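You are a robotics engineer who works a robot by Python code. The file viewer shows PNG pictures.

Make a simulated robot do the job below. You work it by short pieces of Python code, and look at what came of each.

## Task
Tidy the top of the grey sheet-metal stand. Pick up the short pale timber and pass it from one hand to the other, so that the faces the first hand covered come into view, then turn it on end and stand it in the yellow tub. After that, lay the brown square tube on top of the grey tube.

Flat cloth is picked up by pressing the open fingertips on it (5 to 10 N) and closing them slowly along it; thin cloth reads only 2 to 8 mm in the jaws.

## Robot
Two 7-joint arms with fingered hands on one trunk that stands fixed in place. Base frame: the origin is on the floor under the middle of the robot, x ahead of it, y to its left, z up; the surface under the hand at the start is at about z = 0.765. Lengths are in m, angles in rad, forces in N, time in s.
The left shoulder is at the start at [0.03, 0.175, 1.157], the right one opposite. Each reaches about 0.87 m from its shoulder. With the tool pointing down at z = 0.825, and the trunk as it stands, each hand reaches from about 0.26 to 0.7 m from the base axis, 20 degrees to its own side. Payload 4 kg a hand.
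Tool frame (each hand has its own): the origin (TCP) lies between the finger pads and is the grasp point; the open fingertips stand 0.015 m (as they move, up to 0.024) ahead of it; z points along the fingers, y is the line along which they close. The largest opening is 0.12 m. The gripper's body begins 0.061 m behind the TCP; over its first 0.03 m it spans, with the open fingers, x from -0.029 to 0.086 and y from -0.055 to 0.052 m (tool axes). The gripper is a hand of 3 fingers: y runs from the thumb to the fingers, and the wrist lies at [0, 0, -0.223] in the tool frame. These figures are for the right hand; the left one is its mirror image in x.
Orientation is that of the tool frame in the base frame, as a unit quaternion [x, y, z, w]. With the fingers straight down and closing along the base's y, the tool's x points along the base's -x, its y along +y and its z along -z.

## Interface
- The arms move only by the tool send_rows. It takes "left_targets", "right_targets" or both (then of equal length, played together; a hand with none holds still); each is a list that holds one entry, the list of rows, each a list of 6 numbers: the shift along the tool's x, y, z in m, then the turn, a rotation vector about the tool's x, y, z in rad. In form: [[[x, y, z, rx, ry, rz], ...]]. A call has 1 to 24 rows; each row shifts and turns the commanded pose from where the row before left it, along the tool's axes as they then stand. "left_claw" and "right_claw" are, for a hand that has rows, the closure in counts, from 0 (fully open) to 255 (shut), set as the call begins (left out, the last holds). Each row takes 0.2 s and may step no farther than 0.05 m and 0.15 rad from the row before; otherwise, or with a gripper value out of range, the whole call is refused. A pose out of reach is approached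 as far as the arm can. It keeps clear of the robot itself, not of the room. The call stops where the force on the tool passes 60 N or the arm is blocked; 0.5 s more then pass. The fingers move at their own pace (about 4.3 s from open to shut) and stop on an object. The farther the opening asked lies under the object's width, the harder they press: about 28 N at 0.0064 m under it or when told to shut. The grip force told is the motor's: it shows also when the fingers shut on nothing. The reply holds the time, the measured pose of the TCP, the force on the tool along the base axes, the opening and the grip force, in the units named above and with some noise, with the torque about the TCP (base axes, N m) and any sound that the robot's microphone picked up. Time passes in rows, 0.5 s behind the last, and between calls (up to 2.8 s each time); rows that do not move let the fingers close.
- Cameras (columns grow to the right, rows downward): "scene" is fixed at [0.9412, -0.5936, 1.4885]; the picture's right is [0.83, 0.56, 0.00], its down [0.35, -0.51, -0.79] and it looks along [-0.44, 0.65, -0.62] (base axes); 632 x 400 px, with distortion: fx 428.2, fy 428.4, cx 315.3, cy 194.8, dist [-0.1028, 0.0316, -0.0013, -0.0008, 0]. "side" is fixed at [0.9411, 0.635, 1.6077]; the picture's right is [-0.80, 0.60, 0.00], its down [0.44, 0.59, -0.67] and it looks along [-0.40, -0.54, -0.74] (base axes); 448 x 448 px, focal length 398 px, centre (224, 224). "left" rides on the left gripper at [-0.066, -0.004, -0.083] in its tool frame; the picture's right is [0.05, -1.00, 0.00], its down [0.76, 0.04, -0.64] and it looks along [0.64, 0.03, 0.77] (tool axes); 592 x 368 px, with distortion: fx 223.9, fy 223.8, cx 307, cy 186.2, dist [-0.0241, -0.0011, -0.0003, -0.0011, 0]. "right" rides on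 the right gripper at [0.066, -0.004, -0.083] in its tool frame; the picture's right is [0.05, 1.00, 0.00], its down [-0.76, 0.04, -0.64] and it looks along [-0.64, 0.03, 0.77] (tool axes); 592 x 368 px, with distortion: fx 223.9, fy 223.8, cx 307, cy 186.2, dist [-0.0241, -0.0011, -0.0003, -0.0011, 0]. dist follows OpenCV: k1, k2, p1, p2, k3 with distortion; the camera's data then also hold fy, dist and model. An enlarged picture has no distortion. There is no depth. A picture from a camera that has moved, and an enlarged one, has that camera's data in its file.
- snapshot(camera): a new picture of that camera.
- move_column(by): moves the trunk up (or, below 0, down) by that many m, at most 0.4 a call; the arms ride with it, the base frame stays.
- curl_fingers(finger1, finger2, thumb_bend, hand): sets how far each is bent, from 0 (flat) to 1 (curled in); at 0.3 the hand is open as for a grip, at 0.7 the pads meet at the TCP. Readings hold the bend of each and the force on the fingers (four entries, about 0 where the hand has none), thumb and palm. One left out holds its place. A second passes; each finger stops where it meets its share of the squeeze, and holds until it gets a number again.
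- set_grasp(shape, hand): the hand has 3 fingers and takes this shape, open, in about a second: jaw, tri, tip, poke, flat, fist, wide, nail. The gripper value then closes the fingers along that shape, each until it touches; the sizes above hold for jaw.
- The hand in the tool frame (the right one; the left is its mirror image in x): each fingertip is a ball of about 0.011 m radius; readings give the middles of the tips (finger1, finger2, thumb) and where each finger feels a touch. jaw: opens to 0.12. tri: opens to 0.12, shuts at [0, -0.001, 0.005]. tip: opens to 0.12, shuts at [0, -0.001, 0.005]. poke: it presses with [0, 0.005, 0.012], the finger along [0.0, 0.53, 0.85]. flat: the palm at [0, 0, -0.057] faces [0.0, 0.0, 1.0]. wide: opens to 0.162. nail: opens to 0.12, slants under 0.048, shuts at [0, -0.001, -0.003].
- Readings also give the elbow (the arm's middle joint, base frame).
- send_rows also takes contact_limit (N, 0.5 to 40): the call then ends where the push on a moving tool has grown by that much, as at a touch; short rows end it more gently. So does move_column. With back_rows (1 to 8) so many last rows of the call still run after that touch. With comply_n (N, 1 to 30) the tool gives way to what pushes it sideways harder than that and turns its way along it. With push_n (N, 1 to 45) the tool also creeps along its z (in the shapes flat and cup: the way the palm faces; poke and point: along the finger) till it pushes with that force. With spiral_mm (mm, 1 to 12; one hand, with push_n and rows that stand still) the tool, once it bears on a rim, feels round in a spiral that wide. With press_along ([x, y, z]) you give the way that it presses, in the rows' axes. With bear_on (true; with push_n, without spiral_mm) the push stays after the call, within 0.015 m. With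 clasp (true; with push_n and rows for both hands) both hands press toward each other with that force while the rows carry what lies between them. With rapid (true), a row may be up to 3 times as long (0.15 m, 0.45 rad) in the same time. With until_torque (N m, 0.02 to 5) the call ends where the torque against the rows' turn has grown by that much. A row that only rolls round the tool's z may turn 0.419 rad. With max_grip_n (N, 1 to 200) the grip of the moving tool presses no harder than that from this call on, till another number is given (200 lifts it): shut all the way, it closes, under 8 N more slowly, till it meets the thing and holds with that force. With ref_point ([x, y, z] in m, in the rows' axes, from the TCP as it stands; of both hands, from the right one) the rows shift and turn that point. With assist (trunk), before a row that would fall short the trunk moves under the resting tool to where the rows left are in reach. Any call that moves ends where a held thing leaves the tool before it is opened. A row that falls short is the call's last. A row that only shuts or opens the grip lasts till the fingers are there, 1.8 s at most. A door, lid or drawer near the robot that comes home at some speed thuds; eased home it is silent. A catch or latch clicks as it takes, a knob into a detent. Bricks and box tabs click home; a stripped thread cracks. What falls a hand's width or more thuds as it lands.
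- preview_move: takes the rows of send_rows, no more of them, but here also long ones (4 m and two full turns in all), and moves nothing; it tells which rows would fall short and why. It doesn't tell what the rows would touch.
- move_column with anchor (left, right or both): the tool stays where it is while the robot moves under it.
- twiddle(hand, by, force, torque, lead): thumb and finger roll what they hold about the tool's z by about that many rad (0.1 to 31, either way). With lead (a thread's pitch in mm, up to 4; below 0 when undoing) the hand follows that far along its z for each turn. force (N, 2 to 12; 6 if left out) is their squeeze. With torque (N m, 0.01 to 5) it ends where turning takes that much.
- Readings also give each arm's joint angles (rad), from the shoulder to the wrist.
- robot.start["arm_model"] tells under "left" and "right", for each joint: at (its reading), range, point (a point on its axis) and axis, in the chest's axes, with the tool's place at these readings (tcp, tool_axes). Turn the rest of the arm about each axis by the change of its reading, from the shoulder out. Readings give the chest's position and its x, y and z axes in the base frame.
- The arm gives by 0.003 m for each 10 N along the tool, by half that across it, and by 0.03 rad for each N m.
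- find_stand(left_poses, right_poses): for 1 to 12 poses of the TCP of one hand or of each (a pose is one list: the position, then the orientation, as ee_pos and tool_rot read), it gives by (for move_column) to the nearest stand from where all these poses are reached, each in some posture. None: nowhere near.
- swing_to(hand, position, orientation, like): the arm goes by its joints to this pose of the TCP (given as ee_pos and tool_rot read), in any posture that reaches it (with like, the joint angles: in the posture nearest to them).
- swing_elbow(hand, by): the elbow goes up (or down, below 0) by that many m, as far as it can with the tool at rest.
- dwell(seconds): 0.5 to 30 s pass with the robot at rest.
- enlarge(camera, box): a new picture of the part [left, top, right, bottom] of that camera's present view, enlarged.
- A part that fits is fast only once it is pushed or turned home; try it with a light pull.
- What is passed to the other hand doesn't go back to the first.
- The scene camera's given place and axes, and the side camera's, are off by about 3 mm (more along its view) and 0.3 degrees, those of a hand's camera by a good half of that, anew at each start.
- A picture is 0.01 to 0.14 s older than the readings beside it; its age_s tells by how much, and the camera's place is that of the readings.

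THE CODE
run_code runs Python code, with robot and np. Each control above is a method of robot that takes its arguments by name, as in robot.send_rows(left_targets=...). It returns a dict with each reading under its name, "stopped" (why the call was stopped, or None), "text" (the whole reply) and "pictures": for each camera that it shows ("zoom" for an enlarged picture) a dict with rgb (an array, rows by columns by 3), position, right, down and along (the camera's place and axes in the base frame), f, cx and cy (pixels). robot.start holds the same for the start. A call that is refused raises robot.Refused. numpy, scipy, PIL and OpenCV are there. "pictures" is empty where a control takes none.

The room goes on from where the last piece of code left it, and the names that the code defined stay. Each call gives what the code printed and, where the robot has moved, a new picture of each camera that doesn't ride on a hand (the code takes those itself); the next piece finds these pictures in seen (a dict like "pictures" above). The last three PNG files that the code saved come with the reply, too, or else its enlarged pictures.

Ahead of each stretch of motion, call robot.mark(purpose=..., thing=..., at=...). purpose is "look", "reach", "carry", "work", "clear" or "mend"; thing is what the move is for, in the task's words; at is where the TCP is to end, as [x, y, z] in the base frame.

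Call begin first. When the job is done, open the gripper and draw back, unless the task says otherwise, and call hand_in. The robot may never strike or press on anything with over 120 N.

Request:
begin()

```text
The code runs in /workdir/runs/start0.
time: 0.0
left_ee_pos: [0.4715, 0.2476, 1.155]
left_tool_rot: [0.0, 1.0, 0.0, 0.0]
left_contact_force: [0.7, 0.0, 0.3]
left_ft_torque: [0.02, 0.02, 0.02]
left_opening: 0.12
left_grasp_force: 0.1
left_shape: jaw
left_bend: [0.3, 0.3, 0.3]
left_finger forces: [0.0, 0.0, 0.1, 0.0, 0.1, 0.0]
left_fingertips: [[-0.0149, 0.071, 0.0047], [0.0145, 0.0716, 0.0059], [-0.0001, -0.0723, 0.0029]]
left_joint angles: [-0.061, 0.325, -0.054, 1.593, -0.353, 1.246, 1.698]
left_elbow: [0.1721, 0.2731, 1.4456]
right_ee_pos: [0.4929, -0.155, 1.117]
right_tool_rot: [0.0, 1.0, 0.0, 0.0]
right_contact_force: [0.4, 0.6, -0.1]
right_ft_torque: [-0.01, 0.0, -0.01]
right_opening: 0.1202
right_grasp_force: 0.1
right_shape: jaw
right_bend: [0.3, 0.3, 0.3]
right_finger forces: [0.0, 0.1, 0.0, 0.0, 0.0, 0.1]
right_fingertips: [[0.0149, 0.0701, 0.0051], [-0.015, 0.0695, 0.0046], [0.0005, -0.0727, 0.0031]]
right_joint angles: [-0.267, 0.473, -0.124, 1.602, -0.318, 1.145, -1.274]
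right_elbow: [0.207, -0.2299, 1.4335]
trunk travel left (down, up): [-0.219, 0.321]
chest position: [0.0003, 0.0001, 1.1568]
chest axes: [[1.0, 0.0, -0.0004], [0.0, 1.0, 0.0], [0.0004, 0.0, 1.0]]
at 0 s; pictures: scene, side
```

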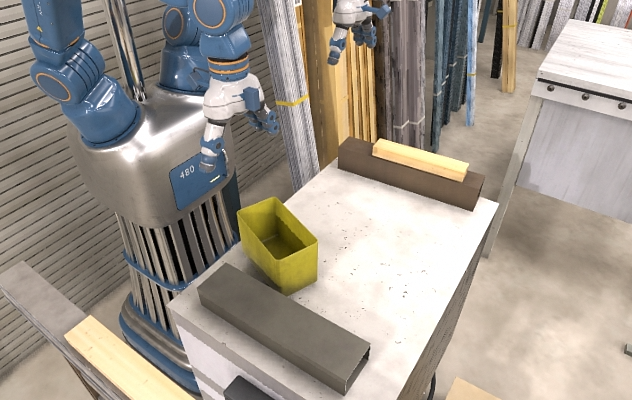

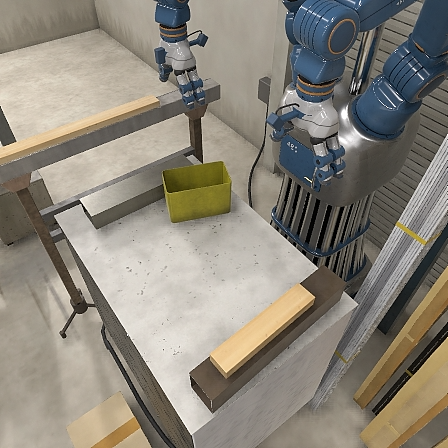

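```python
from PIL import Image
import pickle
print(robot.start.keys())
for k,v in robot.start['pictures'].items():
    print(k,{a:b for a,b in v.items() if a!='rgb'})
print(robot.start['arm_model'])
Z={}
def zoom(name,cam,box):
    r=robot.enlarge(camera=cam,box=box)
    p=r['pictures']['zoom']; Z[name]=p
    Image.fromarray(p['rgb']).save(name+'.png')
    print(name,p['rgb'].shape,{a:b for a,b in p.items() if a!='rgb'})
    return p
zoom('sc1','scene',[325,115,505,230])
zoom('si1','side',[180,255,360,435])
zoom('sc2','scene',[180,180,390,400])
```

```text
dict_keys(['stopped', 'text', 'time', 'left_ee_pos', 'left_tool_rot', 'left_contact_force', 'left_ft_torque', 'left_opening', 'left_grasp_force', 'left_shape', 'left_bend', 'left_finger forces', 'left_fingertips', 'left_joint angles', 'left_elbow', 'right_ee_pos', 'right_tool_rot', 'right_contact_force', 'right_ft_torque', 'right_opening', 'right_grasp_force', 'right_shape', 'right_bend', 'right_finger forces', 'right_fingertips', 'right_joint angles', 'right_elbow', 'trunk travel left (down, up)', 'chest position', 'chest axes', 'pictures', 'arm_model'])
scene {'position': array([ 0.9412, -0.5936,  1.4885]), 'right': array([0.8285, 0.56  , 0.    ]), 'down': array([ 0.3453, -0.5109, -0.7872]), 'along': array([-0.4408,  0.6522, -0.6167]), 'f': 428.2, 'cx': 315.3, 'cy': 194.8, 'fy': 428.4, 'dist': array([-0.1028,  0.0316, -0.0013, -0.0008,  0.    ]), 'model': 'radial', 'age_s': 0.09}
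right {'position': array([ 0.4259, -0.1589,  1.2001]), 'right': array([-5.410e-02,  9.985e-01,  1.000e-04]), 'down': array([0.7655, 0.0414, 0.6421]), 'along': array([ 0.6411,  0.0348, -0.7666]), 'f': 223.9, 'cx': 307.0, 'cy': 186.2, 'fy': 223.8, 'dist': array([-0.0241, -0.0011, -0.0003, -0.0011,  0.    ]), 'model': 'radial', 'age_s': 0.037}
left {'position': array([0.5376, 0.2427, 1.2383]), 'right': array([-5.280e-02, -9.986e-01, -2.000e-04]), 'down': array([-0.765 ,  0.0403,  0.6427]), 'along': array([-0.6418,  0.0341, -0.7661]), 'f': 223.9, 'cx': 307.0, 'cy': 186.2, 'fy': 223.8, 'dist': array([-0.0241, -0.0011, -0.0003, -0.0011,  0.    ]), 'model': 'radial', 'age_s': 0.022}
side {'position': array([0.9411, 0.635 , 1.6077]), 'right': array([-0.8026,  0.5965,  0.    ]), 'down': array([ 0.4402,  0.5923, -0.6749]), 'along': array([-0.4026, -0.5417, -0.7379]), 'f': 398.5, 'cx': 224.0, 'cy': 224.0, 'age_s': 0.098}
{'left': {'at': [-0.06126, 0.32533, -0.05393, 1.59383, -0.35186, 1.24617, 1.69821], 'range': [[-2.25147, 2.25147], [-1.46608, 2.05949], [-2.56563, 2.56563], [0.03491, 2.56563], [-2.86234, 2.86234], [-2.00713, 2.00713], [-3.00197, 3.00197]], 'point': [[0.0296, 0.1201, -0.1501], [0.0296, 0.175, 0.0002], [0.0614, 0.2056, 0.0898], [0.1697, 0.2729, 0.288], [0.2744, 0.272, 0.2887], [0.4708, 0.2468, 0.2221], [0.4708, 0.2469, 0.1521]], 'axis': [[-0.0004, 0.3429, 0.9394], [0.0614, 0.9376, -0.3422], [-0.3187, -0.3065, -0.897], [0.0103, 0.9451, -0.3266], [-0.9402, 0.1204, 0.3186], [0.1271, 0.9919, 0.0001], [-0.0004, 0.0, 1.0]], 'slides': [False, False, False, False, False, False, False], 'tcp': [0.4709, 0.2469, -0.0005], 'tool_axes': [[-1.0, -0.0001, -0.0004], [-0.0001, 1.0, 0.0], [0.0004, 0.0, -1.0]]}, 'right': {'at': [-0.26669, 0.47246, -0.12462, 1.60239, -0.31852, 1.14511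, -1.27322], 'range': [[-2.25147, 2.25147], [-1.46608, 2.05949], [-2.56563, 2.56563], [0.03491, 2.56563], [-2.86234, 2.86234], [-2.00713, 2.00713], [-3.00197, 3.00197]], 'point': [[0.0296, -0.1202, -0.1501], [0.0296, -0.175, 0.0002], [0.0734, -0.1943, 0.0878], [0.2074, -0.2298, 0.2785], [0.3098, -0.2102, 0.269], [0.4918, -0.1544, 0.1828], [0.4918, -0.1544, 0.1128]], 'axis': [[0.0004, 0.3429, -0.9394], [-0.2637, 0.9061, 0.3307], [0.4387, -0.1927, 0.8778], [-0.1549, 0.9459, 0.285], [0.8709, 0.267, -0.4127], [-0.2932, 0.9561, -0.0002], [0.0004, -0.0001, -1.0]], 'slides': [False, False, False, False, False, False, False], 'tcp': [0.4918, -0.1544, -0.0398], 'tool_axes': [[-1.0, 0.0, -0.0004], [0.0, 1.0, -0.0001], [0.0004, -0.0001, -1.0]]}}
sc1 (396, 632, 3) {'position': array([ 0.9412, -0.5936,  1.4885]), 'right': array([0.8285, 0.56  , 0.    ]), 'down': array([ 0.3453, -0.5109, -0.7872]), 'along': array([-0.4408,  0.6522, -0.6167]), 'f': 1441.1, 'cx': -27.5, 'cy': 274.2, 'age_s': 0.09}
si1 (448, 448, 3) {'position': array([0.9411, 0.635 , 1.6077]), 'right': array([-0.8026,  0.5965,  0.    ]), 'down': array([ 0.4402,  0.5923, -0.6749]), 'along': array([-0.4026, -0.5417, -0.7379]), 'f': 991.9, 'cx': 109.5, 'cy': -77.2, 'age_s': 0.098}
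sc2 (396, 632, 3) {'position': array([ 0.9412, -0.5936,  1.4885]), 'right': array([0.8285, 0.56  , 0.    ]), 'down': array([ 0.3453, -0.5109, -0.7872]), 'along': array([-0.4408,  0.6522, -0.6167]), 'f': 746.0, 'cx': 370.6, 'cy': 25.8, 'age_s': 0.09}
at 0 s; pictures: sc1.png, si1.png, sc2.png
```

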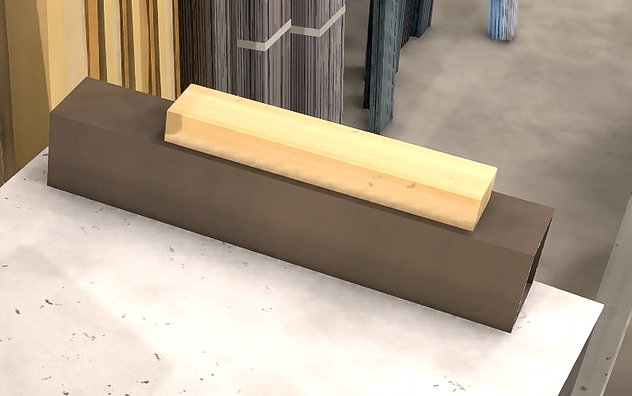

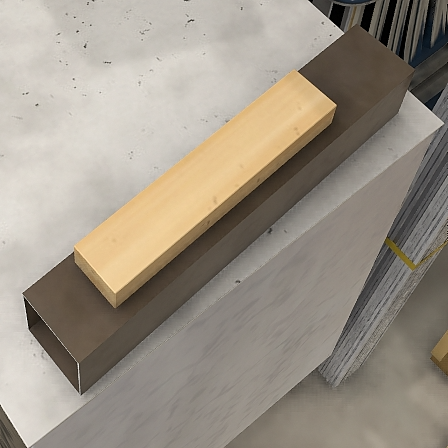

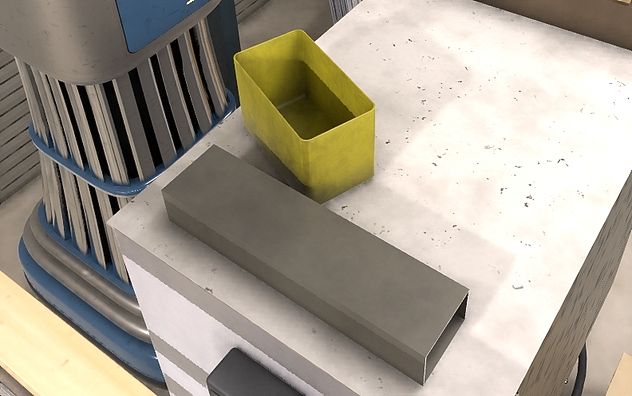

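```python
zoom('si2','side',[65,115,245,295])
for c in ['left','right']:
    p=robot.start['pictures'][c]; Z[c+'0']=p
    Image.fromarray(p['rgb']).resize((1184,736),Image.LANCZOS).save(c+'0.png')
```

```text
si2 (448, 448, 3) {'position': array([0.9411, 0.635 , 1.6077]), 'right': array([-0.8026,  0.5965,  0.    ]), 'down': array([ 0.4402,  0.5923, -0.6749]), 'along': array([-0.4026, -0.5417, -0.7379]), 'f': 991.9, 'cx': 395.7, 'cy': 271.3, 'age_s': 0.098}
at 0 s; pictures: si2.png, left0.png, right0.png
```

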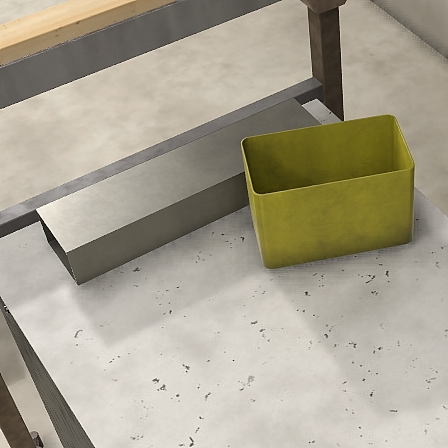

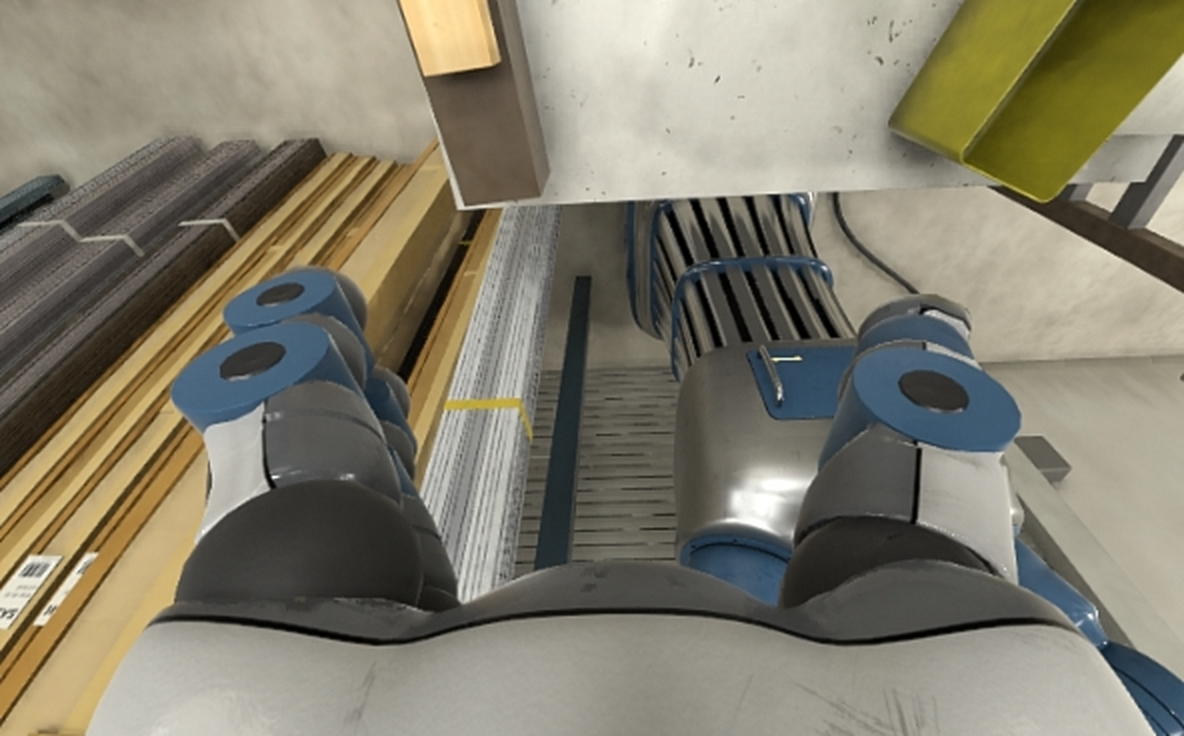

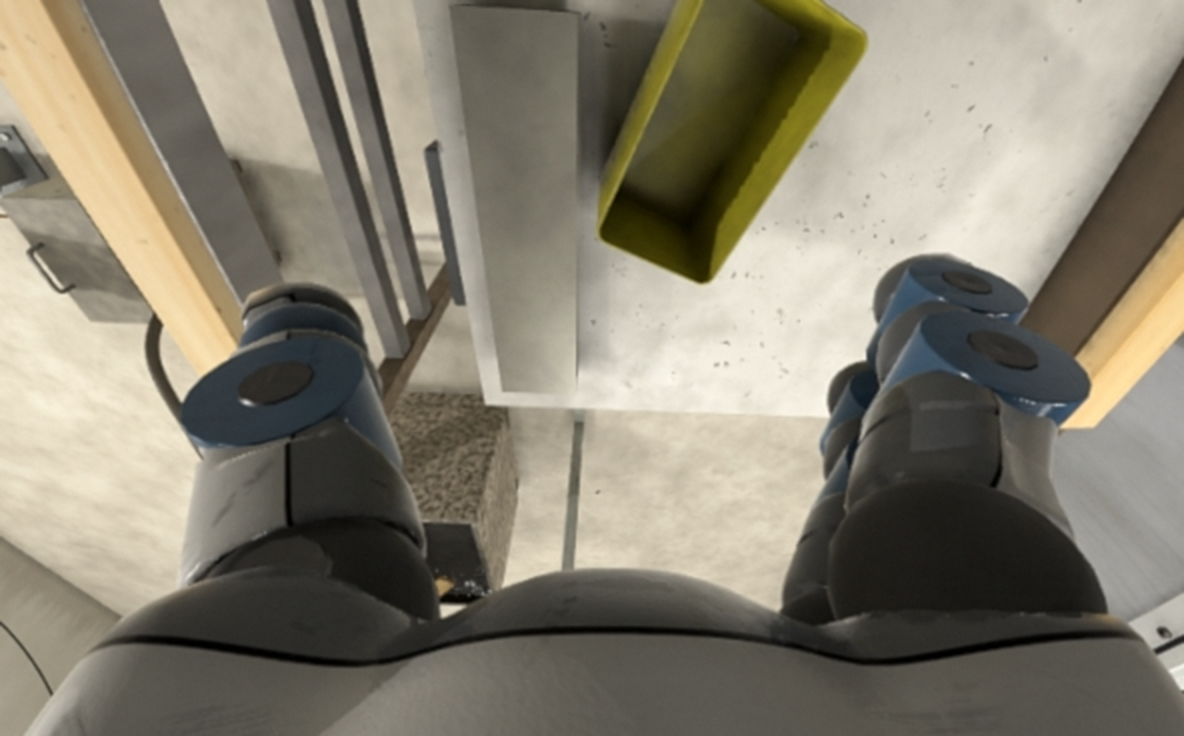

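```python
import cv2
from scipy.spatial.transform import Rotation as Rot
np.set_printoptions(precision=4,suppress=True,linewidth=160)
def ray(p,u,v):
    fy=p.get('fy',p['f'])
    if p.get('dist') is not None:
        K=np.array([[p['f'],0,p['cx']],[0,fy,p['cy']],[0,0,1]])
        x,y=cv2.undistortPoints(np.array([[[u,v]]],float),K,np.array(p['dist'],float))[0,0]
    else:
        x,y=(u-p['cx'])/p['f'],(v-p['cy'])/fy
    d=np.array(p['along'])+x*np.array(p['right'])+y*np.array(p['down'])
    return np.array(p['position']),d/np.linalg.norm(d)
def tri(*obs):
    A=np.zeros((3,3));b=np.zeros(3);R=[]
    for n,u,v in obs:
        o,d=ray(Z[n] if isinstance(n,str) else n,u,v);M=np.eye(3)-np.outer(d,d);A+=M;b+=M@o;R.append((o,M))
    X=np.linalg.solve(A,b)
    return X,np.array([np.linalg.norm(M@(X-o)) for o,M in R])
def onz(n,u,v,z):
    o,d=ray(Z[n] if isinstance(n,str) else n,u,v);return o+d*(z-o[2])/d[2]
def proj(p,X):
    p=Z[p] if isinstance(p,str) else p
    X=np.atleast_2d(X)-np.array(p['position'])
    c=np.stack([X@np.array(p[k]) for k in('right','down','along')],1)
    K=np.array([[p['f'],0,p['cx']],[0,p.get('fy',p['f']),p['cy']],[0,0,1]])
    d=np.array(p['dist'],float) if p.get('dist') is not None else np.zeros(5)
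    return cv2.projectPoints(c,np.zeros(3),np.zeros(3),K,d)[0][:,0]
print('timber top')
for a,b in [((167,110),(297,70)),((192,83),(337,104)),((497,167),(116,293)),((479,202),(74,248))]:
    print(tri(('sc1',*a),('si1',*b)))
print('timber bottom',tri(('sc1',472,231),('si1',75,263)))
print('brown top')
for a,b in [((50,112),(358,25)),((87,76),(415,69)),((554,209),(78,362)),((533,256),(23,293))]:
    print(tri(('sc1',*a),('si1',*b)))
print('brown bottom',tri(('sc1',511,333),('si1',28,329)))
print('grey top')
for a,b in [((468,290),(68,253)),((425,357),(37,209)),((162,190),(294,97))]:
    print(tri(('sc2',*a),('si2',*b)))
print('grey bottom',tri(('sc2',465,318),('si2',79,285)))
print('tub top')
for a,b in [((377,105),(254,196)),((305,142),(240,137)),((232,56),(394,113)),((301,28),(416,167))]:
    print(tri(('sc2',*a),('si2',*b)))
print('tub bottom',tri(('sc2',374,177),('si2',266,269)))
```

```text
timber top
(array([0.5077, 0.3332, 0.8667]), array([0.0009, 0.0009]))
(array([0.5059, 0.3803, 0.8687]), array([0.0007, 0.0007]))
(array([0.7587, 0.3985, 0.869 ]), array([0.0006, 0.0006]))
(array([0.7623, 0.3495, 0.8658]), array([0.0012, 0.0012]))
timber bottom (array([0.7626, 0.3499, 0.8388]), array([0.001, 0.001]))
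brown top
(array([0.4062, 0.3183, 0.8368]), array([0.0015, 0.0015]))
(array([0.4025, 0.3861, 0.8385]), array([0.0011, 0.0011]))
(array([0.8054, 0.4137, 0.839 ]), array([0.0006, 0.0006]))
(array([0.8099, 0.3453, 0.8384]), array([0.0004, 0.0004]))
brown bottom (array([0.8107, 0.3453, 0.7638]), array([0.0003, 0.0003]))
grey top
(array([ 0.7825, -0.1841,  0.815 ]), array([0.0005, 0.0005]))
(array([ 0.7825, -0.2691,  0.8162]), array([0.0007, 0.0007]))
(array([ 0.4336, -0.2677,  0.8167]), array([0.0003, 0.0003]))
grey bottom (array([ 0.7831, -0.1834,  0.7629]), array([0.0006, 0.0006]))
tub top
(array([ 0.6005, -0.0739,  0.8841]), array([0.0017, 0.0017]))
(array([ 0.565 , -0.1657,  0.8841]), array([0.0002, 0.0002]))
(array([ 0.3975, -0.0997,  0.8812]), array([0.0001, 0.0001]))
(array([ 0.4354, -0.0081,  0.8829]), array([0., 0.]))
tub bottom (array([ 0.5981, -0.078 ,  0.7624]), array([0.0002, 0.0002]))
at 0 s; pictures: none, as the robot has not moved
```

```python
zoom('r1','right',[280,0,450,150])
zoom('sc3','scene',[170,40,310,185])
zoom('si3','side',[250,50,390,200])
```

```text
r1 (373, 592, 3) {'position': array([ 0.4259, -0.1589,  1.2001]), 'right': array([-0.0541,  0.9985,  0.0001]), 'down': array([0.7655, 0.0414, 0.6421]), 'along': array([ 0.6411,  0.0348, -0.7666]), 'f': 536.1, 'cx': 151.7, 'cy': 459.8, 'age_s': 0.037}
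sc3 (396, 632, 3) {'position': array([ 0.9412, -0.5936,  1.4885]), 'right': array([0.8285, 0.56  , 0.    ]), 'down': array([ 0.3453, -0.5109, -0.7872]), 'along': array([-0.4408,  0.6522, -0.6167]), 'f': 1142.0, 'cx': 521.1, 'cy': 421.9, 'age_s': 0.09}
si3 (448, 448, 3) {'position': array([0.9411, 0.635 , 1.6077]), 'right': array([-0.8026,  0.5965,  0.    ]), 'down': array([ 0.4402,  0.5923, -0.6749]), 'along': array([-0.4026, -0.5417, -0.7379]), 'f': 1190.2, 'cx': -62.7, 'cy': 519.7, 'age_s': 0.098}
at 0 s; pictures: r1.png, sc3.png, si3.png
```

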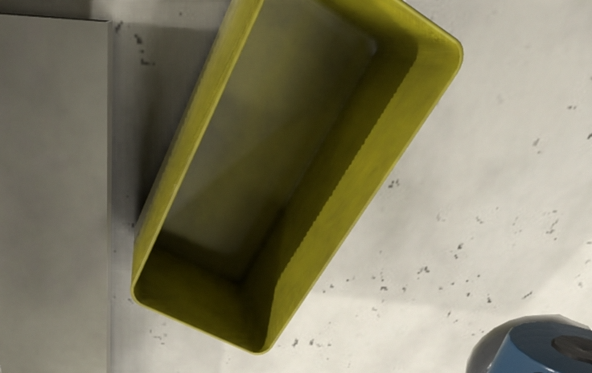

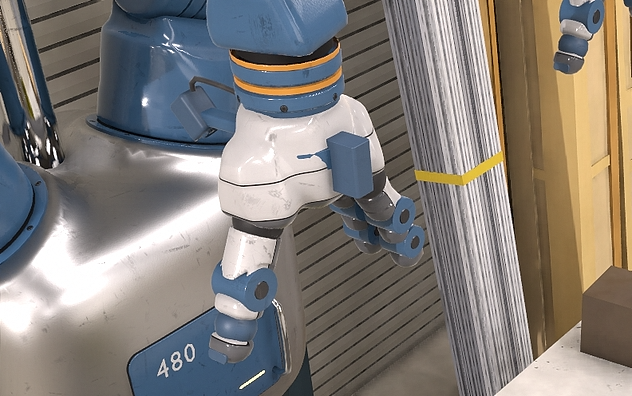

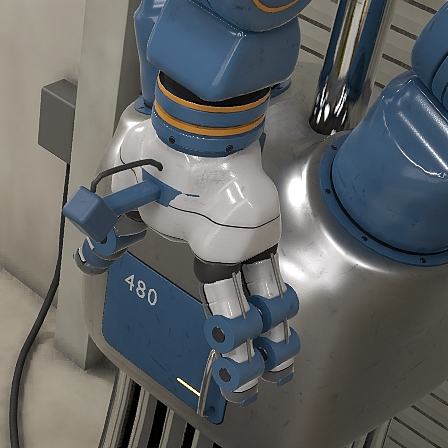

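```python
AM=robot.start['arm_model']
CH=np.array(robot.start['chest position'])
def fk(h,q,chest=None,all=False):
    m=AM[h];T=np.eye(4);pts=[]
    for i in range(7):
        a=np.array(m['axis'][i]);a/=np.linalg.norm(a);p=np.array(m['point'][i])
        pts.append(T[:3,:3]@p+T[:3,3])
        R=Rot.from_rotvec(a*(q[i]-m['at'][i])).as_matrix()
        Ti=np.eye(4);Ti[:3,:3]=R;Ti[:3,3]=p-R@p;T=T@Ti
    c=CH if chest is None else chest
    P=T[:3,:3]@np.array(m['tcp'])+T[:3,3]+c
    R=T[:3,:3]@np.array(m['tool_axes']).T
    return (P,R,np.array(pts)+c) if all else (P,R)
from scipy.optimize import least_squares
def ik(h,P,R,q0,chest=None,w=0.003):
    rg=np.array(AM[h]['range']);q0=np.clip(q0,rg[:,0]+1e-3,rg[:,1]-1e-3)
    def f(q):
        p,r=fk(h,q,chest)
        return np.r_[p-P,0.3*Rot.from_matrix(r@R.T).as_rotvec(),w*(q-q0)]
    s=least_squares(f,q0,bounds=(rg[:,0],rg[:,1]))
    return s.x,np.linalg.norm(s.fun[:6])
def boxpts(c,R,d):
    return np.array([np.array(c)+R@(np.array([i,j,k])*np.array(d)/2) for i in(-1,1) for j in(-1,1) for k in(-1,1)])
ED=[(a,b) for a in range(8) for b in range(a) if bin(a^b).count('1')==1]
def Rz(a):return Rot.from_euler('z',a,degrees=True).as_matrix()
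def Rx(a):return Rot.from_euler('x',a,degrees=True).as_matrix()
def Ry(a):return Rot.from_euler('y',a,degrees=True).as_matrix()
def overlay(p,boxes,fn,s=2):
    p=Z[p] if isinstance(p,str) else p
    im=cv2.resize(p['rgb'],None,fx=s,fy=s,interpolation=cv2.INTER_CUBIC)
    for b in boxes:
        uv=(proj(p,boxpts(*b))+0.5)*s-0.5
        for a,c in ED: cv2.line(im,tuple(int(round(x*16)) for x in uv[a]),tuple(int(round(x*16)) for x in uv[c]),(255,0,0),1,cv2.LINE_AA,4)
    Image.fromarray(im).save(fn)
TIM=([0.6337,0.3654,0.853],Rz(3.9),[0.254,0.048,0.029])
BRN=([0.606,0.3659,0.8015],Rz(3.87),[0.404,0.069,0.073])
GRY=([0.608,-0.226,0.790],Rz(-0.2),[0.349,0.085,0.052])
TUB=([0.4996,-0.087,0.824],Rz(-21.6),[0.178,0.098,0.119])
overlay('sc1',[TIM,BRN],'o1.png');overlay('left0',[TIM,BRN,TUB],'o2.png');overlay('right0',[TIM,BRN,TUB,GRY],'o3.png')
```

```text
at 0 s; pictures: o1.png, o2.png, o3.png
```

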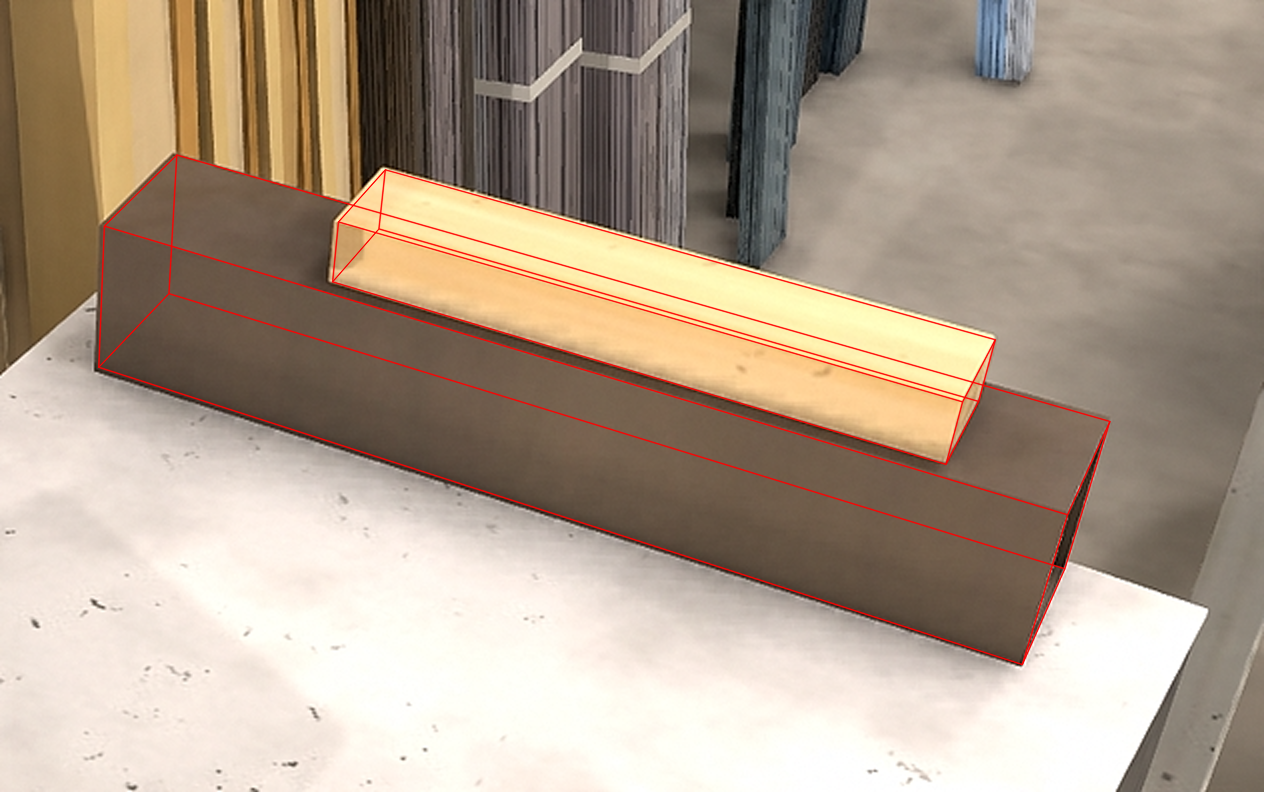

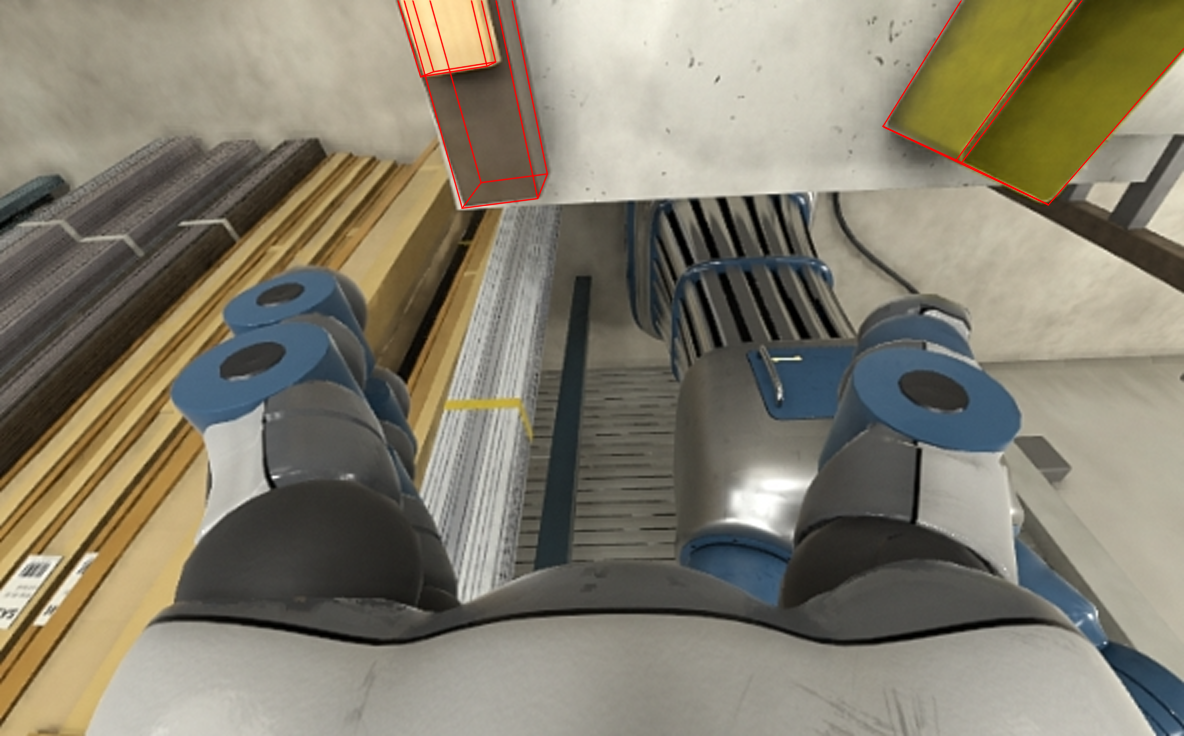

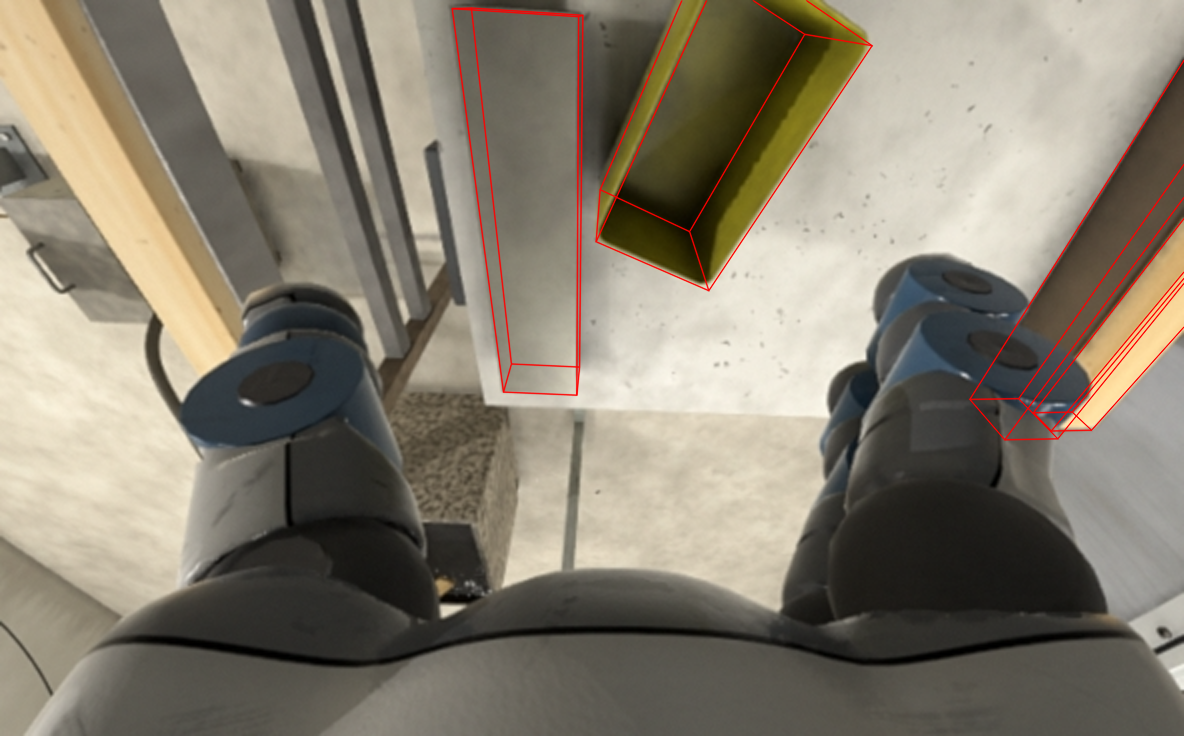

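```python
from scipy.spatial.transform import Slerp
from scipy.interpolate import BSpline
D0=np.diag([-1.,1,-1])
def pose(r,h):return np.array(r[h+'_ee_pos'],float),Rot.from_quat(r[h+'_tool_rot']).as_matrix()
CMD={h:pose(robot.start,h) for h in('left','right')}
LAST=robot.start
def curve(p0,R0,ctrl,R1,rw=(0,1)):
    """smooth B-spline from p0 by control points ctrl (last = end); turn spread over fraction rw of the arc"""
    P=np.array([p0]+[np.array(c,float) for c in ctrl]);k=min(2,len(P)-1)
    t=np.r_[[0]*k,np.linspace(0,1,len(P)-k+1),[1]*k]
    X=BSpline(t,P,k)(np.linspace(0,1,601))
    s=np.r_[0,np.cumsum(np.linalg.norm(np.diff(X,axis=0),axis=1))]
    f=s/s[-1] if s[-1]>1e-6 else np.linspace(0,1,601)
    g=np.clip((f-rw[0])/(rw[1]-rw[0]),0,1)
    if rw!=(0,1): g=0.5*g+0.5*(3*g*g-2*g**3)
    rv=Rot.from_matrix(R1@R0.T).as_rotvec()
    return X,g,rv,R0
def sample(c,n=None,v=0.042,w=0.135):
    X,g,rv,R0=c
    cost=np.r_[0,np.cumsum(np.maximum(np.linalg.norm(np.diff(X,axis=0),axis=1)/v,np.diff(g)*np.linalg.norm(rv)/w)+1e-9)]
    if n is None: n=int(np.ceil(cost[-1]+2.0))
    sp=np.minimum(1,np.minimum(np.arange(1,n+1),np.arange(n,0,-1))/3.0)
    u=np.cumsum(sp)/sp.sum()*cost[-1]
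    return [(np.array([np.interp(a,cost,X[:,i]) for i in range(3)]),Rot.from_rotvec(rv*np.interp(a,cost,g)).as_matrix()@R0) for a in u]
def torows(start,poses):
    p,R=start;rows=[]
    for p1,R1 in poses:
        rows.append([float(x) for x in np.r_[R.T@(p1-p),Rot.from_matrix(R.T@R1).as_rotvec()]]);p,R=p1,R1
    return rows
def path(h,ctrl,R1=None,rw=(0,1),n=None,start=None,**k):
    p0,R0=CMD[h] if start is None else start
    return sample(curve(p0,R0,ctrl,R0 if R1 is None else R1,rw),n,**k)
def show(r,hs):
    print('t',r['time'],'stopped',r['stopped'],'chest',r['chest position'],[ (k,r[k]) for k in r if 'sound' in k])
    for h in hs:
        p,R=pose(r,h)
        print(h,'pos',p,'err',p-CMD[h][0],'roterr',Rot.from_matrix(R@CMD[h][1].T).as_rotvec())
        print('  ',{k[len(h)+1:]:r[k] for k in r if k.startswith(h+'_') and k[len(h)+1:] not in('ee_pos','shape')})
def go(left=None,right=None,**k):
    global LAST
    ps={h:x for h,x in(('left',left),('right',right)) if x is not None}
    a={h+'_targets':[torows(CMD[h],x)] for h,x in ps.items()}
    r=robot.send_rows(**a,**k);LAST=r
    for h,x in ps.items(): CMD[h]=x[-1]
    show(r,ps)
    if r['stopped']:
        print(r['text'])
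        for h in ps: CMD[h]=pose(r,h)
    return r
def pv(left=None,right=None):
    a={h+'_targets':[torows(CMD[h],x)] for h,x in(('left',left),('right',right)) if x is not None}
    r=robot.preview_move(**a);print(r['text']);return r
def claw(w):return int(round(255*(1-w/0.12)))
qL=np.array(robot.start['left_joint angles']);qR=np.array(robot.start['right_joint angles'])
RG=Rz(3.9)@Ry(-8)@D0
PG=np.array(TIM[0])+Rz(3.9)@np.array([-0.017,0,0.012])
q,e=ik('left',PG,RG,qL);print('pick',PG,q,e)
for yaw in(-90,-105,-120):
    RT=Rz(yaw);PR=np.array([0.46,-0.04,1.10]);CT=PR-RT@np.array([0.100,0,0])
    PL=CT+RT@np.array([-0.017,0,0.012]);RL=RT@Ry(-8)@D0
    RR=Rz(yaw+90)@Rx(90)@D0
    print(yaw,PL,ik('left',PL,RL,q))
    qq=qR
    for pp,rr in path('right',[PR],RR): qq,e=ik('right',pp,rr,qq)
    print('   R',qq,e,fk('right',qq,all=True)[2][3])
for pit in(25,30,35,40):
    Rp=Ry(-pit)@D0
    qq,e=ik('left',np.array([0.604,-0.226,0.87]),Rp,qL);print(pit,qq,e,fk('left',qq,all=True)[2][[3,5]])
```

```text
pick [0.6167 0.3642 0.865 ] [ 0.3272  1.0766 -0.0389  1.0435 -0.3566  0.795   1.4952] 6.187941294272129e-05
-90 [0.46  0.077 1.112] (array([ 0.0934,  0.4808,  0.4913,  1.734 , -0.4707,  1.1032,  0.6001]), np.float64(5.250482146415557e-05))
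   R [ 0.5399  0.7884  0.4029  1.8518  1.0017  1.1814 -2.4918] 2.046676202646656e-06 [ 0.2595 -0.3613  1.3139]
-105 [0.4903 0.073  1.112 ] (array([ 0.0966,  0.5984,  0.5271,  1.5624, -0.509 ,  1.2146,  0.334 ]), np.float64(5.03267741330879e-05))
   R [ 0.611   0.7048  0.4378  2.0852  1.3112  1.0056 -2.7593] 3.815333734756076e-06 [ 0.2355 -0.3726  1.3324]
-120 [0.5185 0.0613 1.112 ] (array([ 0.0546,  0.7206,  0.5377,  1.3733, -0.545 ,  1.3311,  0.0709]), np.float64(5.560153051416379e-05))
   R [-0.145   0.6437 -0.4239  2.2956  1.8798  1.426  -3.002 ] 0.0001215122384429646 [ 0.2555 -0.2426  1.3949]
25 [-0.6902  1.629  -0.2033  0.626  -0.4682  0.8129  2.5204] 0.00017432659859956877 [[ 0.2891 -0.0359  1.1761]
 [ 0.5097 -0.2259  1.0717]]
30 [-0.756   1.5887 -0.3005  0.7781 -0.4927  0.6698  2.6362] 0.00010488459165837268 [[ 0.2788 -0.0455  1.1947]
 [ 0.4926 -0.226   1.0628]]
35 [-0.8388  1.5844 -0.4283  0.8858 -0.4806  0.5456  2.7411] 0.00011053319808534414 [[ 0.2631 -0.0606  1.2035]
 [ 0.4763 -0.226   1.0524]]
40 [-0.9403  1.6163 -0.5912  0.967  -0.3998  0.4312  2.8135] 0.00013722648662649968 [[ 0.2412 -0.0805  1.2025]
 [ 0.4609 -0.2261  1.0406]]
at 0 s; pictures: none, as the robot has not moved
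```

```python
for yaw,til in((-90,0),(-90,10),(-100,10)):
    RT=Rz(yaw)@Ry(-til);PR=np.array([0.47,-0.05,1.12]);CT=PR-RT@np.array([0.100,0,0])
    PL=CT+RT@np.array([-0.017,0,0.012]);RL=RT@Ry(-8)@D0
    RR=RT@Rz(90)@Rx(90)@D0
    pre=PR-RR[:,2]*0.08
    print(yaw,til,PL,pre)
    pv(right=[(pre,RR),(PR,RR),(np.array([0.5,-0.087,1.16]),Rz(-21.6)@D0),(np.array([0.5,-0.087,0.99]),Rz(-21.6)@D0)])
    pv(left=[(PG+[0,0,0.07],RG),(PG,RG),(PG+[0,0,0.1],RG),(PL,RL)])
for pit in (25,30,35):
    RB=Rz(3.87)@Ry(-pit)@D0;RP=Ry(-pit)@D0
    pv(left=[(np.array([0.6,0.366,0.9]),RB),(np.array([0.6,0.366,0.82]),RB),(np.array([0.6,0.3,1.13]),RB),(np.array([0.6,-0.226,1.13]),RP),(np.array([0.6,-0.226,0.87]),RP)])
```

```text
-90 0 [0.47  0.067 1.132] [ 0.47 -0.13  1.12]
every row is in reach
right fingertips at the last pose, as now bent (base frame): [[0.511, -0.016, 0.985], [0.539, -0.027, 0.985], [0.473, -0.153, 0.987]]
every row is in reach
left fingertips at the last pose, as now bent (base frame): [[0.541, 0.051, 1.13], [0.541, 0.08, 1.126], [0.398, 0.066, 1.13]]
-90 10 [0.47   0.0673 1.1115] [ 0.47   -0.1288  1.1339]
every row is in reach
right fingertips at the last pose, as now bent (base frame): [[0.511, -0.016, 0.985], [0.539, -0.027, 0.985], [0.473, -0.153, 0.987]]
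every row is in reach
left fingertips at the last pose, as now bent (base frame): [[0.541, 0.051, 1.113], [0.541, 0.079, 1.103], [0.398, 0.066, 1.11]]
-100 10 [0.4904 0.0655 1.1115] [ 0.4563 -0.1276  1.1339]
every row is in reach
right fingertips at the last pose, as now bent (base frame): [[0.511, -0.016, 0.985], [0.539, -0.027, 0.985], [0.473, -0.153, 0.987]]
every row is in reach
left fingertips at the last pose, as now bent (base frame): [[0.557, 0.037, 1.113], [0.562, 0.065, 1.103], [0.419, 0.076, 1.11]]
left hand would fall short: row 4, 5 (row 4: the arm would meet the other arm; short by 0.151 m and 0.017 rad; the last pose is in reach with the trunk moved by 0.05 m; with assist the robot looks for a place from which the rows are in reach)
left fingertips at the last pose, as now bent (base frame): [[0.616, -0.156, 0.873], [0.588, -0.156, 0.86], [0.601, -0.299, 0.869]]
left hand would fall short: row 4, 5 (row 4: the arm would meet the other arm; short by 0.152 m and 0.017 rad; the last pose is in reach with the trunk moved by 0.05 m; with assist the robot looks for a place from which the rows are in reach)
left fingertips at the last pose, as now bent (base frame): [[0.615, -0.156, 0.874], [0.589, -0.156, 0.859], [0.601, -0.299, 0.869]]
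left hand would fall short: row 4, 5 (row 4: the arm would meet the other arm; short by 0.152 m and 0.017 rad; another posture of the arm reaches the last pose; with assist the robot looks for a place from which the rows are in reach)
left fingertips at the last pose, as now bent (base frame): [[0.615, -0.156, 0.876], [0.59, -0.156, 0.859], [0.602, -0.299, 0.869]]
at 0 s; pictures: scene, side
```

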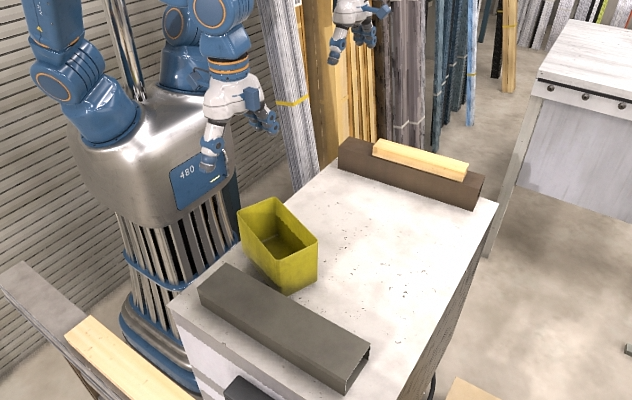

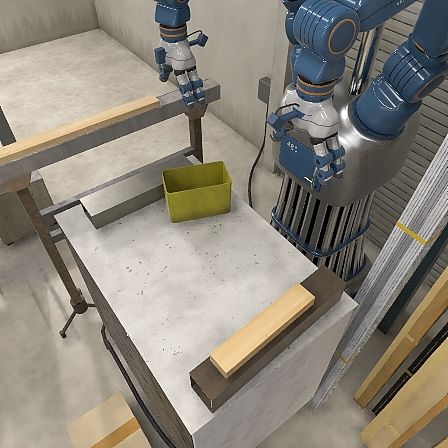

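```python
def snap(cam,name=None):
    p=robot.snapshot(camera=cam)['pictures'][cam]
    if name: Z[name]=p
    return p
robot.mark(purpose='reach',thing='short pale timber',at=[float(x) for x in PG])
r=go(left=path('left',[PG+[-0.01,0,0.17],PG+[0,0,0.045]],RG),left_claw=claw(0.078))
snap('left','l1');overlay('l1',[TIM,BRN],'o1.png')
zoom('z','side',[180,235,360,415]);overlay('z',[TIM,BRN],'z.png')
```

```text
t 3.0 stopped None chest [0.0002, 0.0001, 1.1568] []
left pos [0.615  0.3637 0.9136] err [-0.0017 -0.0005  0.0036] roterr [-0.0009  0.0034  0.0001]
   {'tool_rot': [-0.034, 0.997, 0.002, 0.068], 'contact_force': [0.5, 0.3, -0.8], 'ft_torque': [-0.01, 0.02, -0.03], 'opening': 0.0777, 'grasp_force': 0.2, 'bend': [0.44, 0.44, 0.44], 'finger forces': [0.1, 0.0, 0.0, 0.1, 0.0, 0.1], 'fingertips': [[-0.0149, 0.0489, 0.0047], [0.0151, 0.0488, 0.0049], [0.0001, -0.0506, 0.0027]], 'joint angles': [0.264, 0.979, -0.112, 1.082, -0.269, 0.852, 1.45], 'elbow': [0.3168, 0.3055, 1.2762]}
z (448, 448, 3) {'position': array([0.9411, 0.635 , 1.6077]), 'right': array([-0.8026,  0.5965,  0.    ]), 'down': array([ 0.4402,  0.5923, -0.6749]), 'along': array([-0.4026, -0.5417, -0.7379]), 'f': 991.9, 'cx': 109.5, 'cy': -27.4, 'age_s': 0.075}
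at 3 s; pictures: scene, side, o1.png, z.png
```

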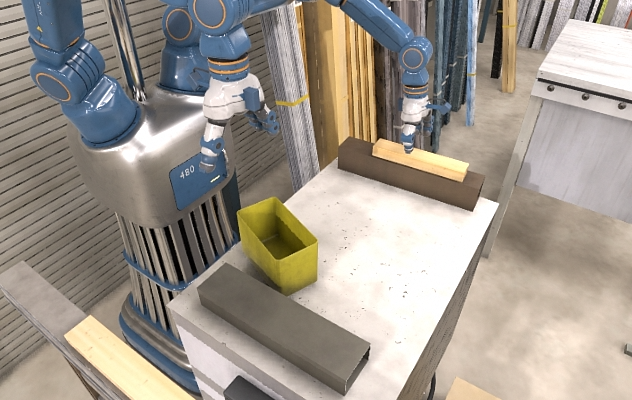

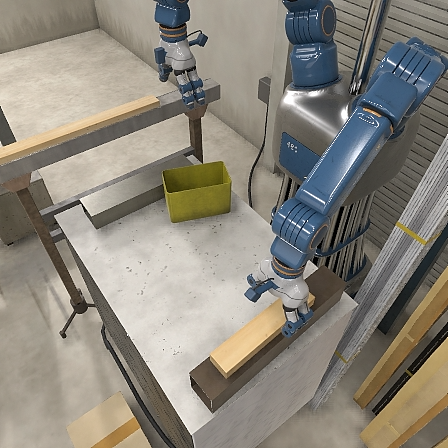

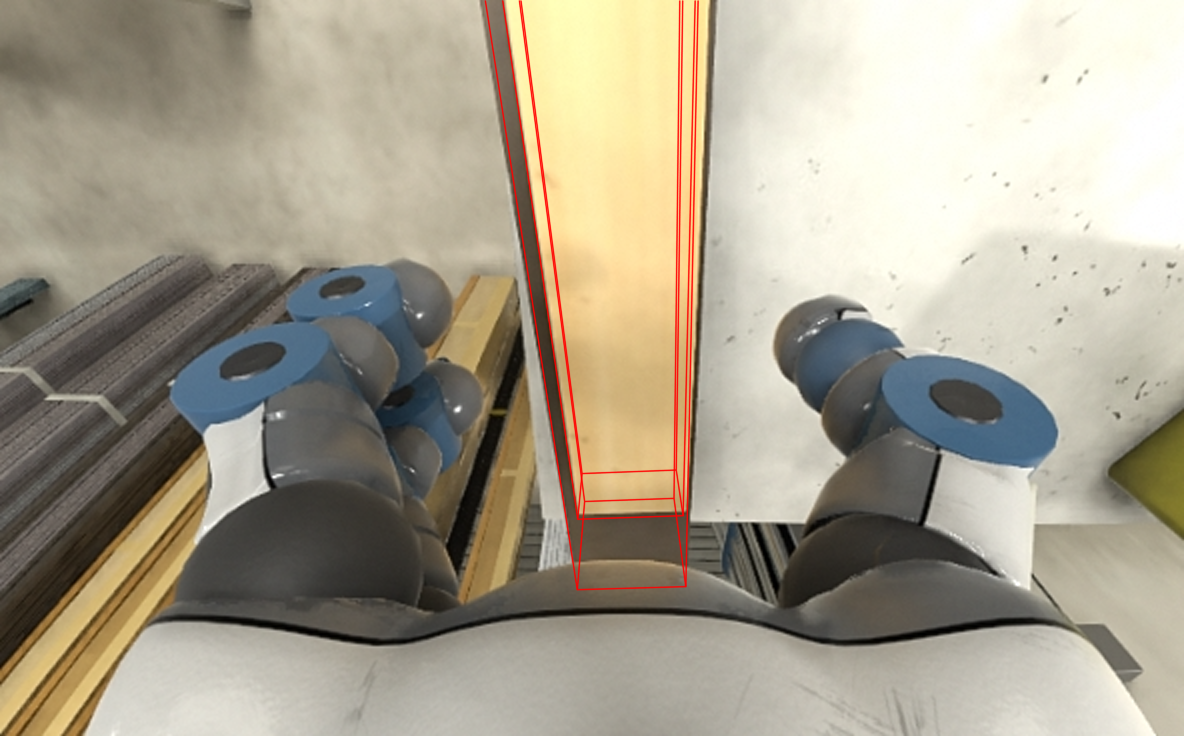

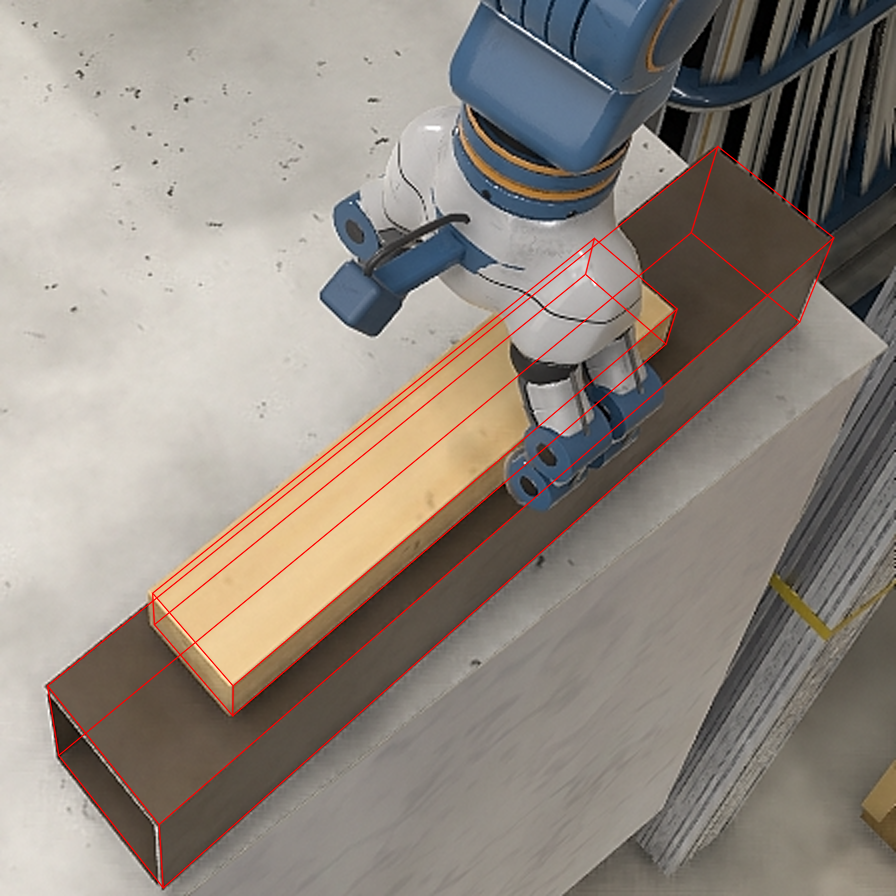

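```python
s=robot.snapshot(camera='left');print(s['text'])
PG=np.array([0.6167,0.3637,0.8595])
robot.mark(purpose='reach',thing='short pale timber',at=[float(x) for x in PG])
r=go(left=path('left',[PG],RG,v=0.02))
def still(h,n):return [CMD[h]]*n
if not r['stopped'] and abs(r['left_contact_force'][2])<4 and abs(r['left_ee_pos'][2]-PG[2])<0.003:
    r=go(left=still('left',1),left_claw=255)
snap('left','l2');overlay('l2',[TIM],'o1.png')
```

```text
taken
t 4.4 stopped None chest [0.0004, 0.0001, 1.1568] []
left pos [0.6152 0.3638 0.8622] err [-0.0015  0.0001  0.0027] roterr [-0.0009  0.0034  0.0001]
   {'tool_rot': [-0.034, 0.997, 0.002, 0.068], 'contact_force': [-0.1, 0.2, 0.1], 'ft_torque': [-0.02, -0.01, -0.03], 'opening': 0.0777, 'grasp_force': 0.0, 'bend': [0.44, 0.44, 0.44], 'finger forces': [0.1, 0.1, 0.0, 0.0, 0.0, 0.0], 'fingertips': [[-0.0149, 0.0489, 0.0047], [0.0151, 0.0488, 0.0049], [0.0001, -0.0506, 0.0027]], 'joint angles': [0.29, 1.082, -0.119, 1.047, -0.264, 0.78, 1.447], 'elbow': [0.3292, 0.3054, 1.2411]}
t 6.4 stopped None chest [0.0004, 0.0002, 1.1568] []
left pos [0.6157 0.3627 0.8607] err [-0.001  -0.001   0.0012] roterr [-0.0009  0.0034  0.0001]
   {'tool_rot': [-0.034, 0.997, 0.002, 0.068], 'contact_force': [-0.1, -0.2, 0.5], 'mean force': [-0.07, 0.22, -0.11], 'ft_torque': [-0.03, -0.01, 0.01], 'opening': 0.0455, 'grasp_force': 27.9, 'bend': [0.55, 0.55, 0.55], 'finger forces': [12.8, 12.8, 0.0, 0.0, 25.7, 0.0], 'fingertips': [[-0.0151, 0.0338, 0.0043], [0.0145, 0.0329, 0.0049], [0.0006, -0.0334, 0.0026]], 'touch': [[-0.0149, 0.0258, 0.0044], [0.0152, 0.0258, 0.0052], [-0.0005, -0.024, 0.0019]], 'joint angles': [0.288, 1.084, -0.12, 1.047, -0.264, 0.778, 1.447], 'elbow': [0.3292, 0.3054, 1.2411]}
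at 6 s; pictures: scene, side, o1.png
```

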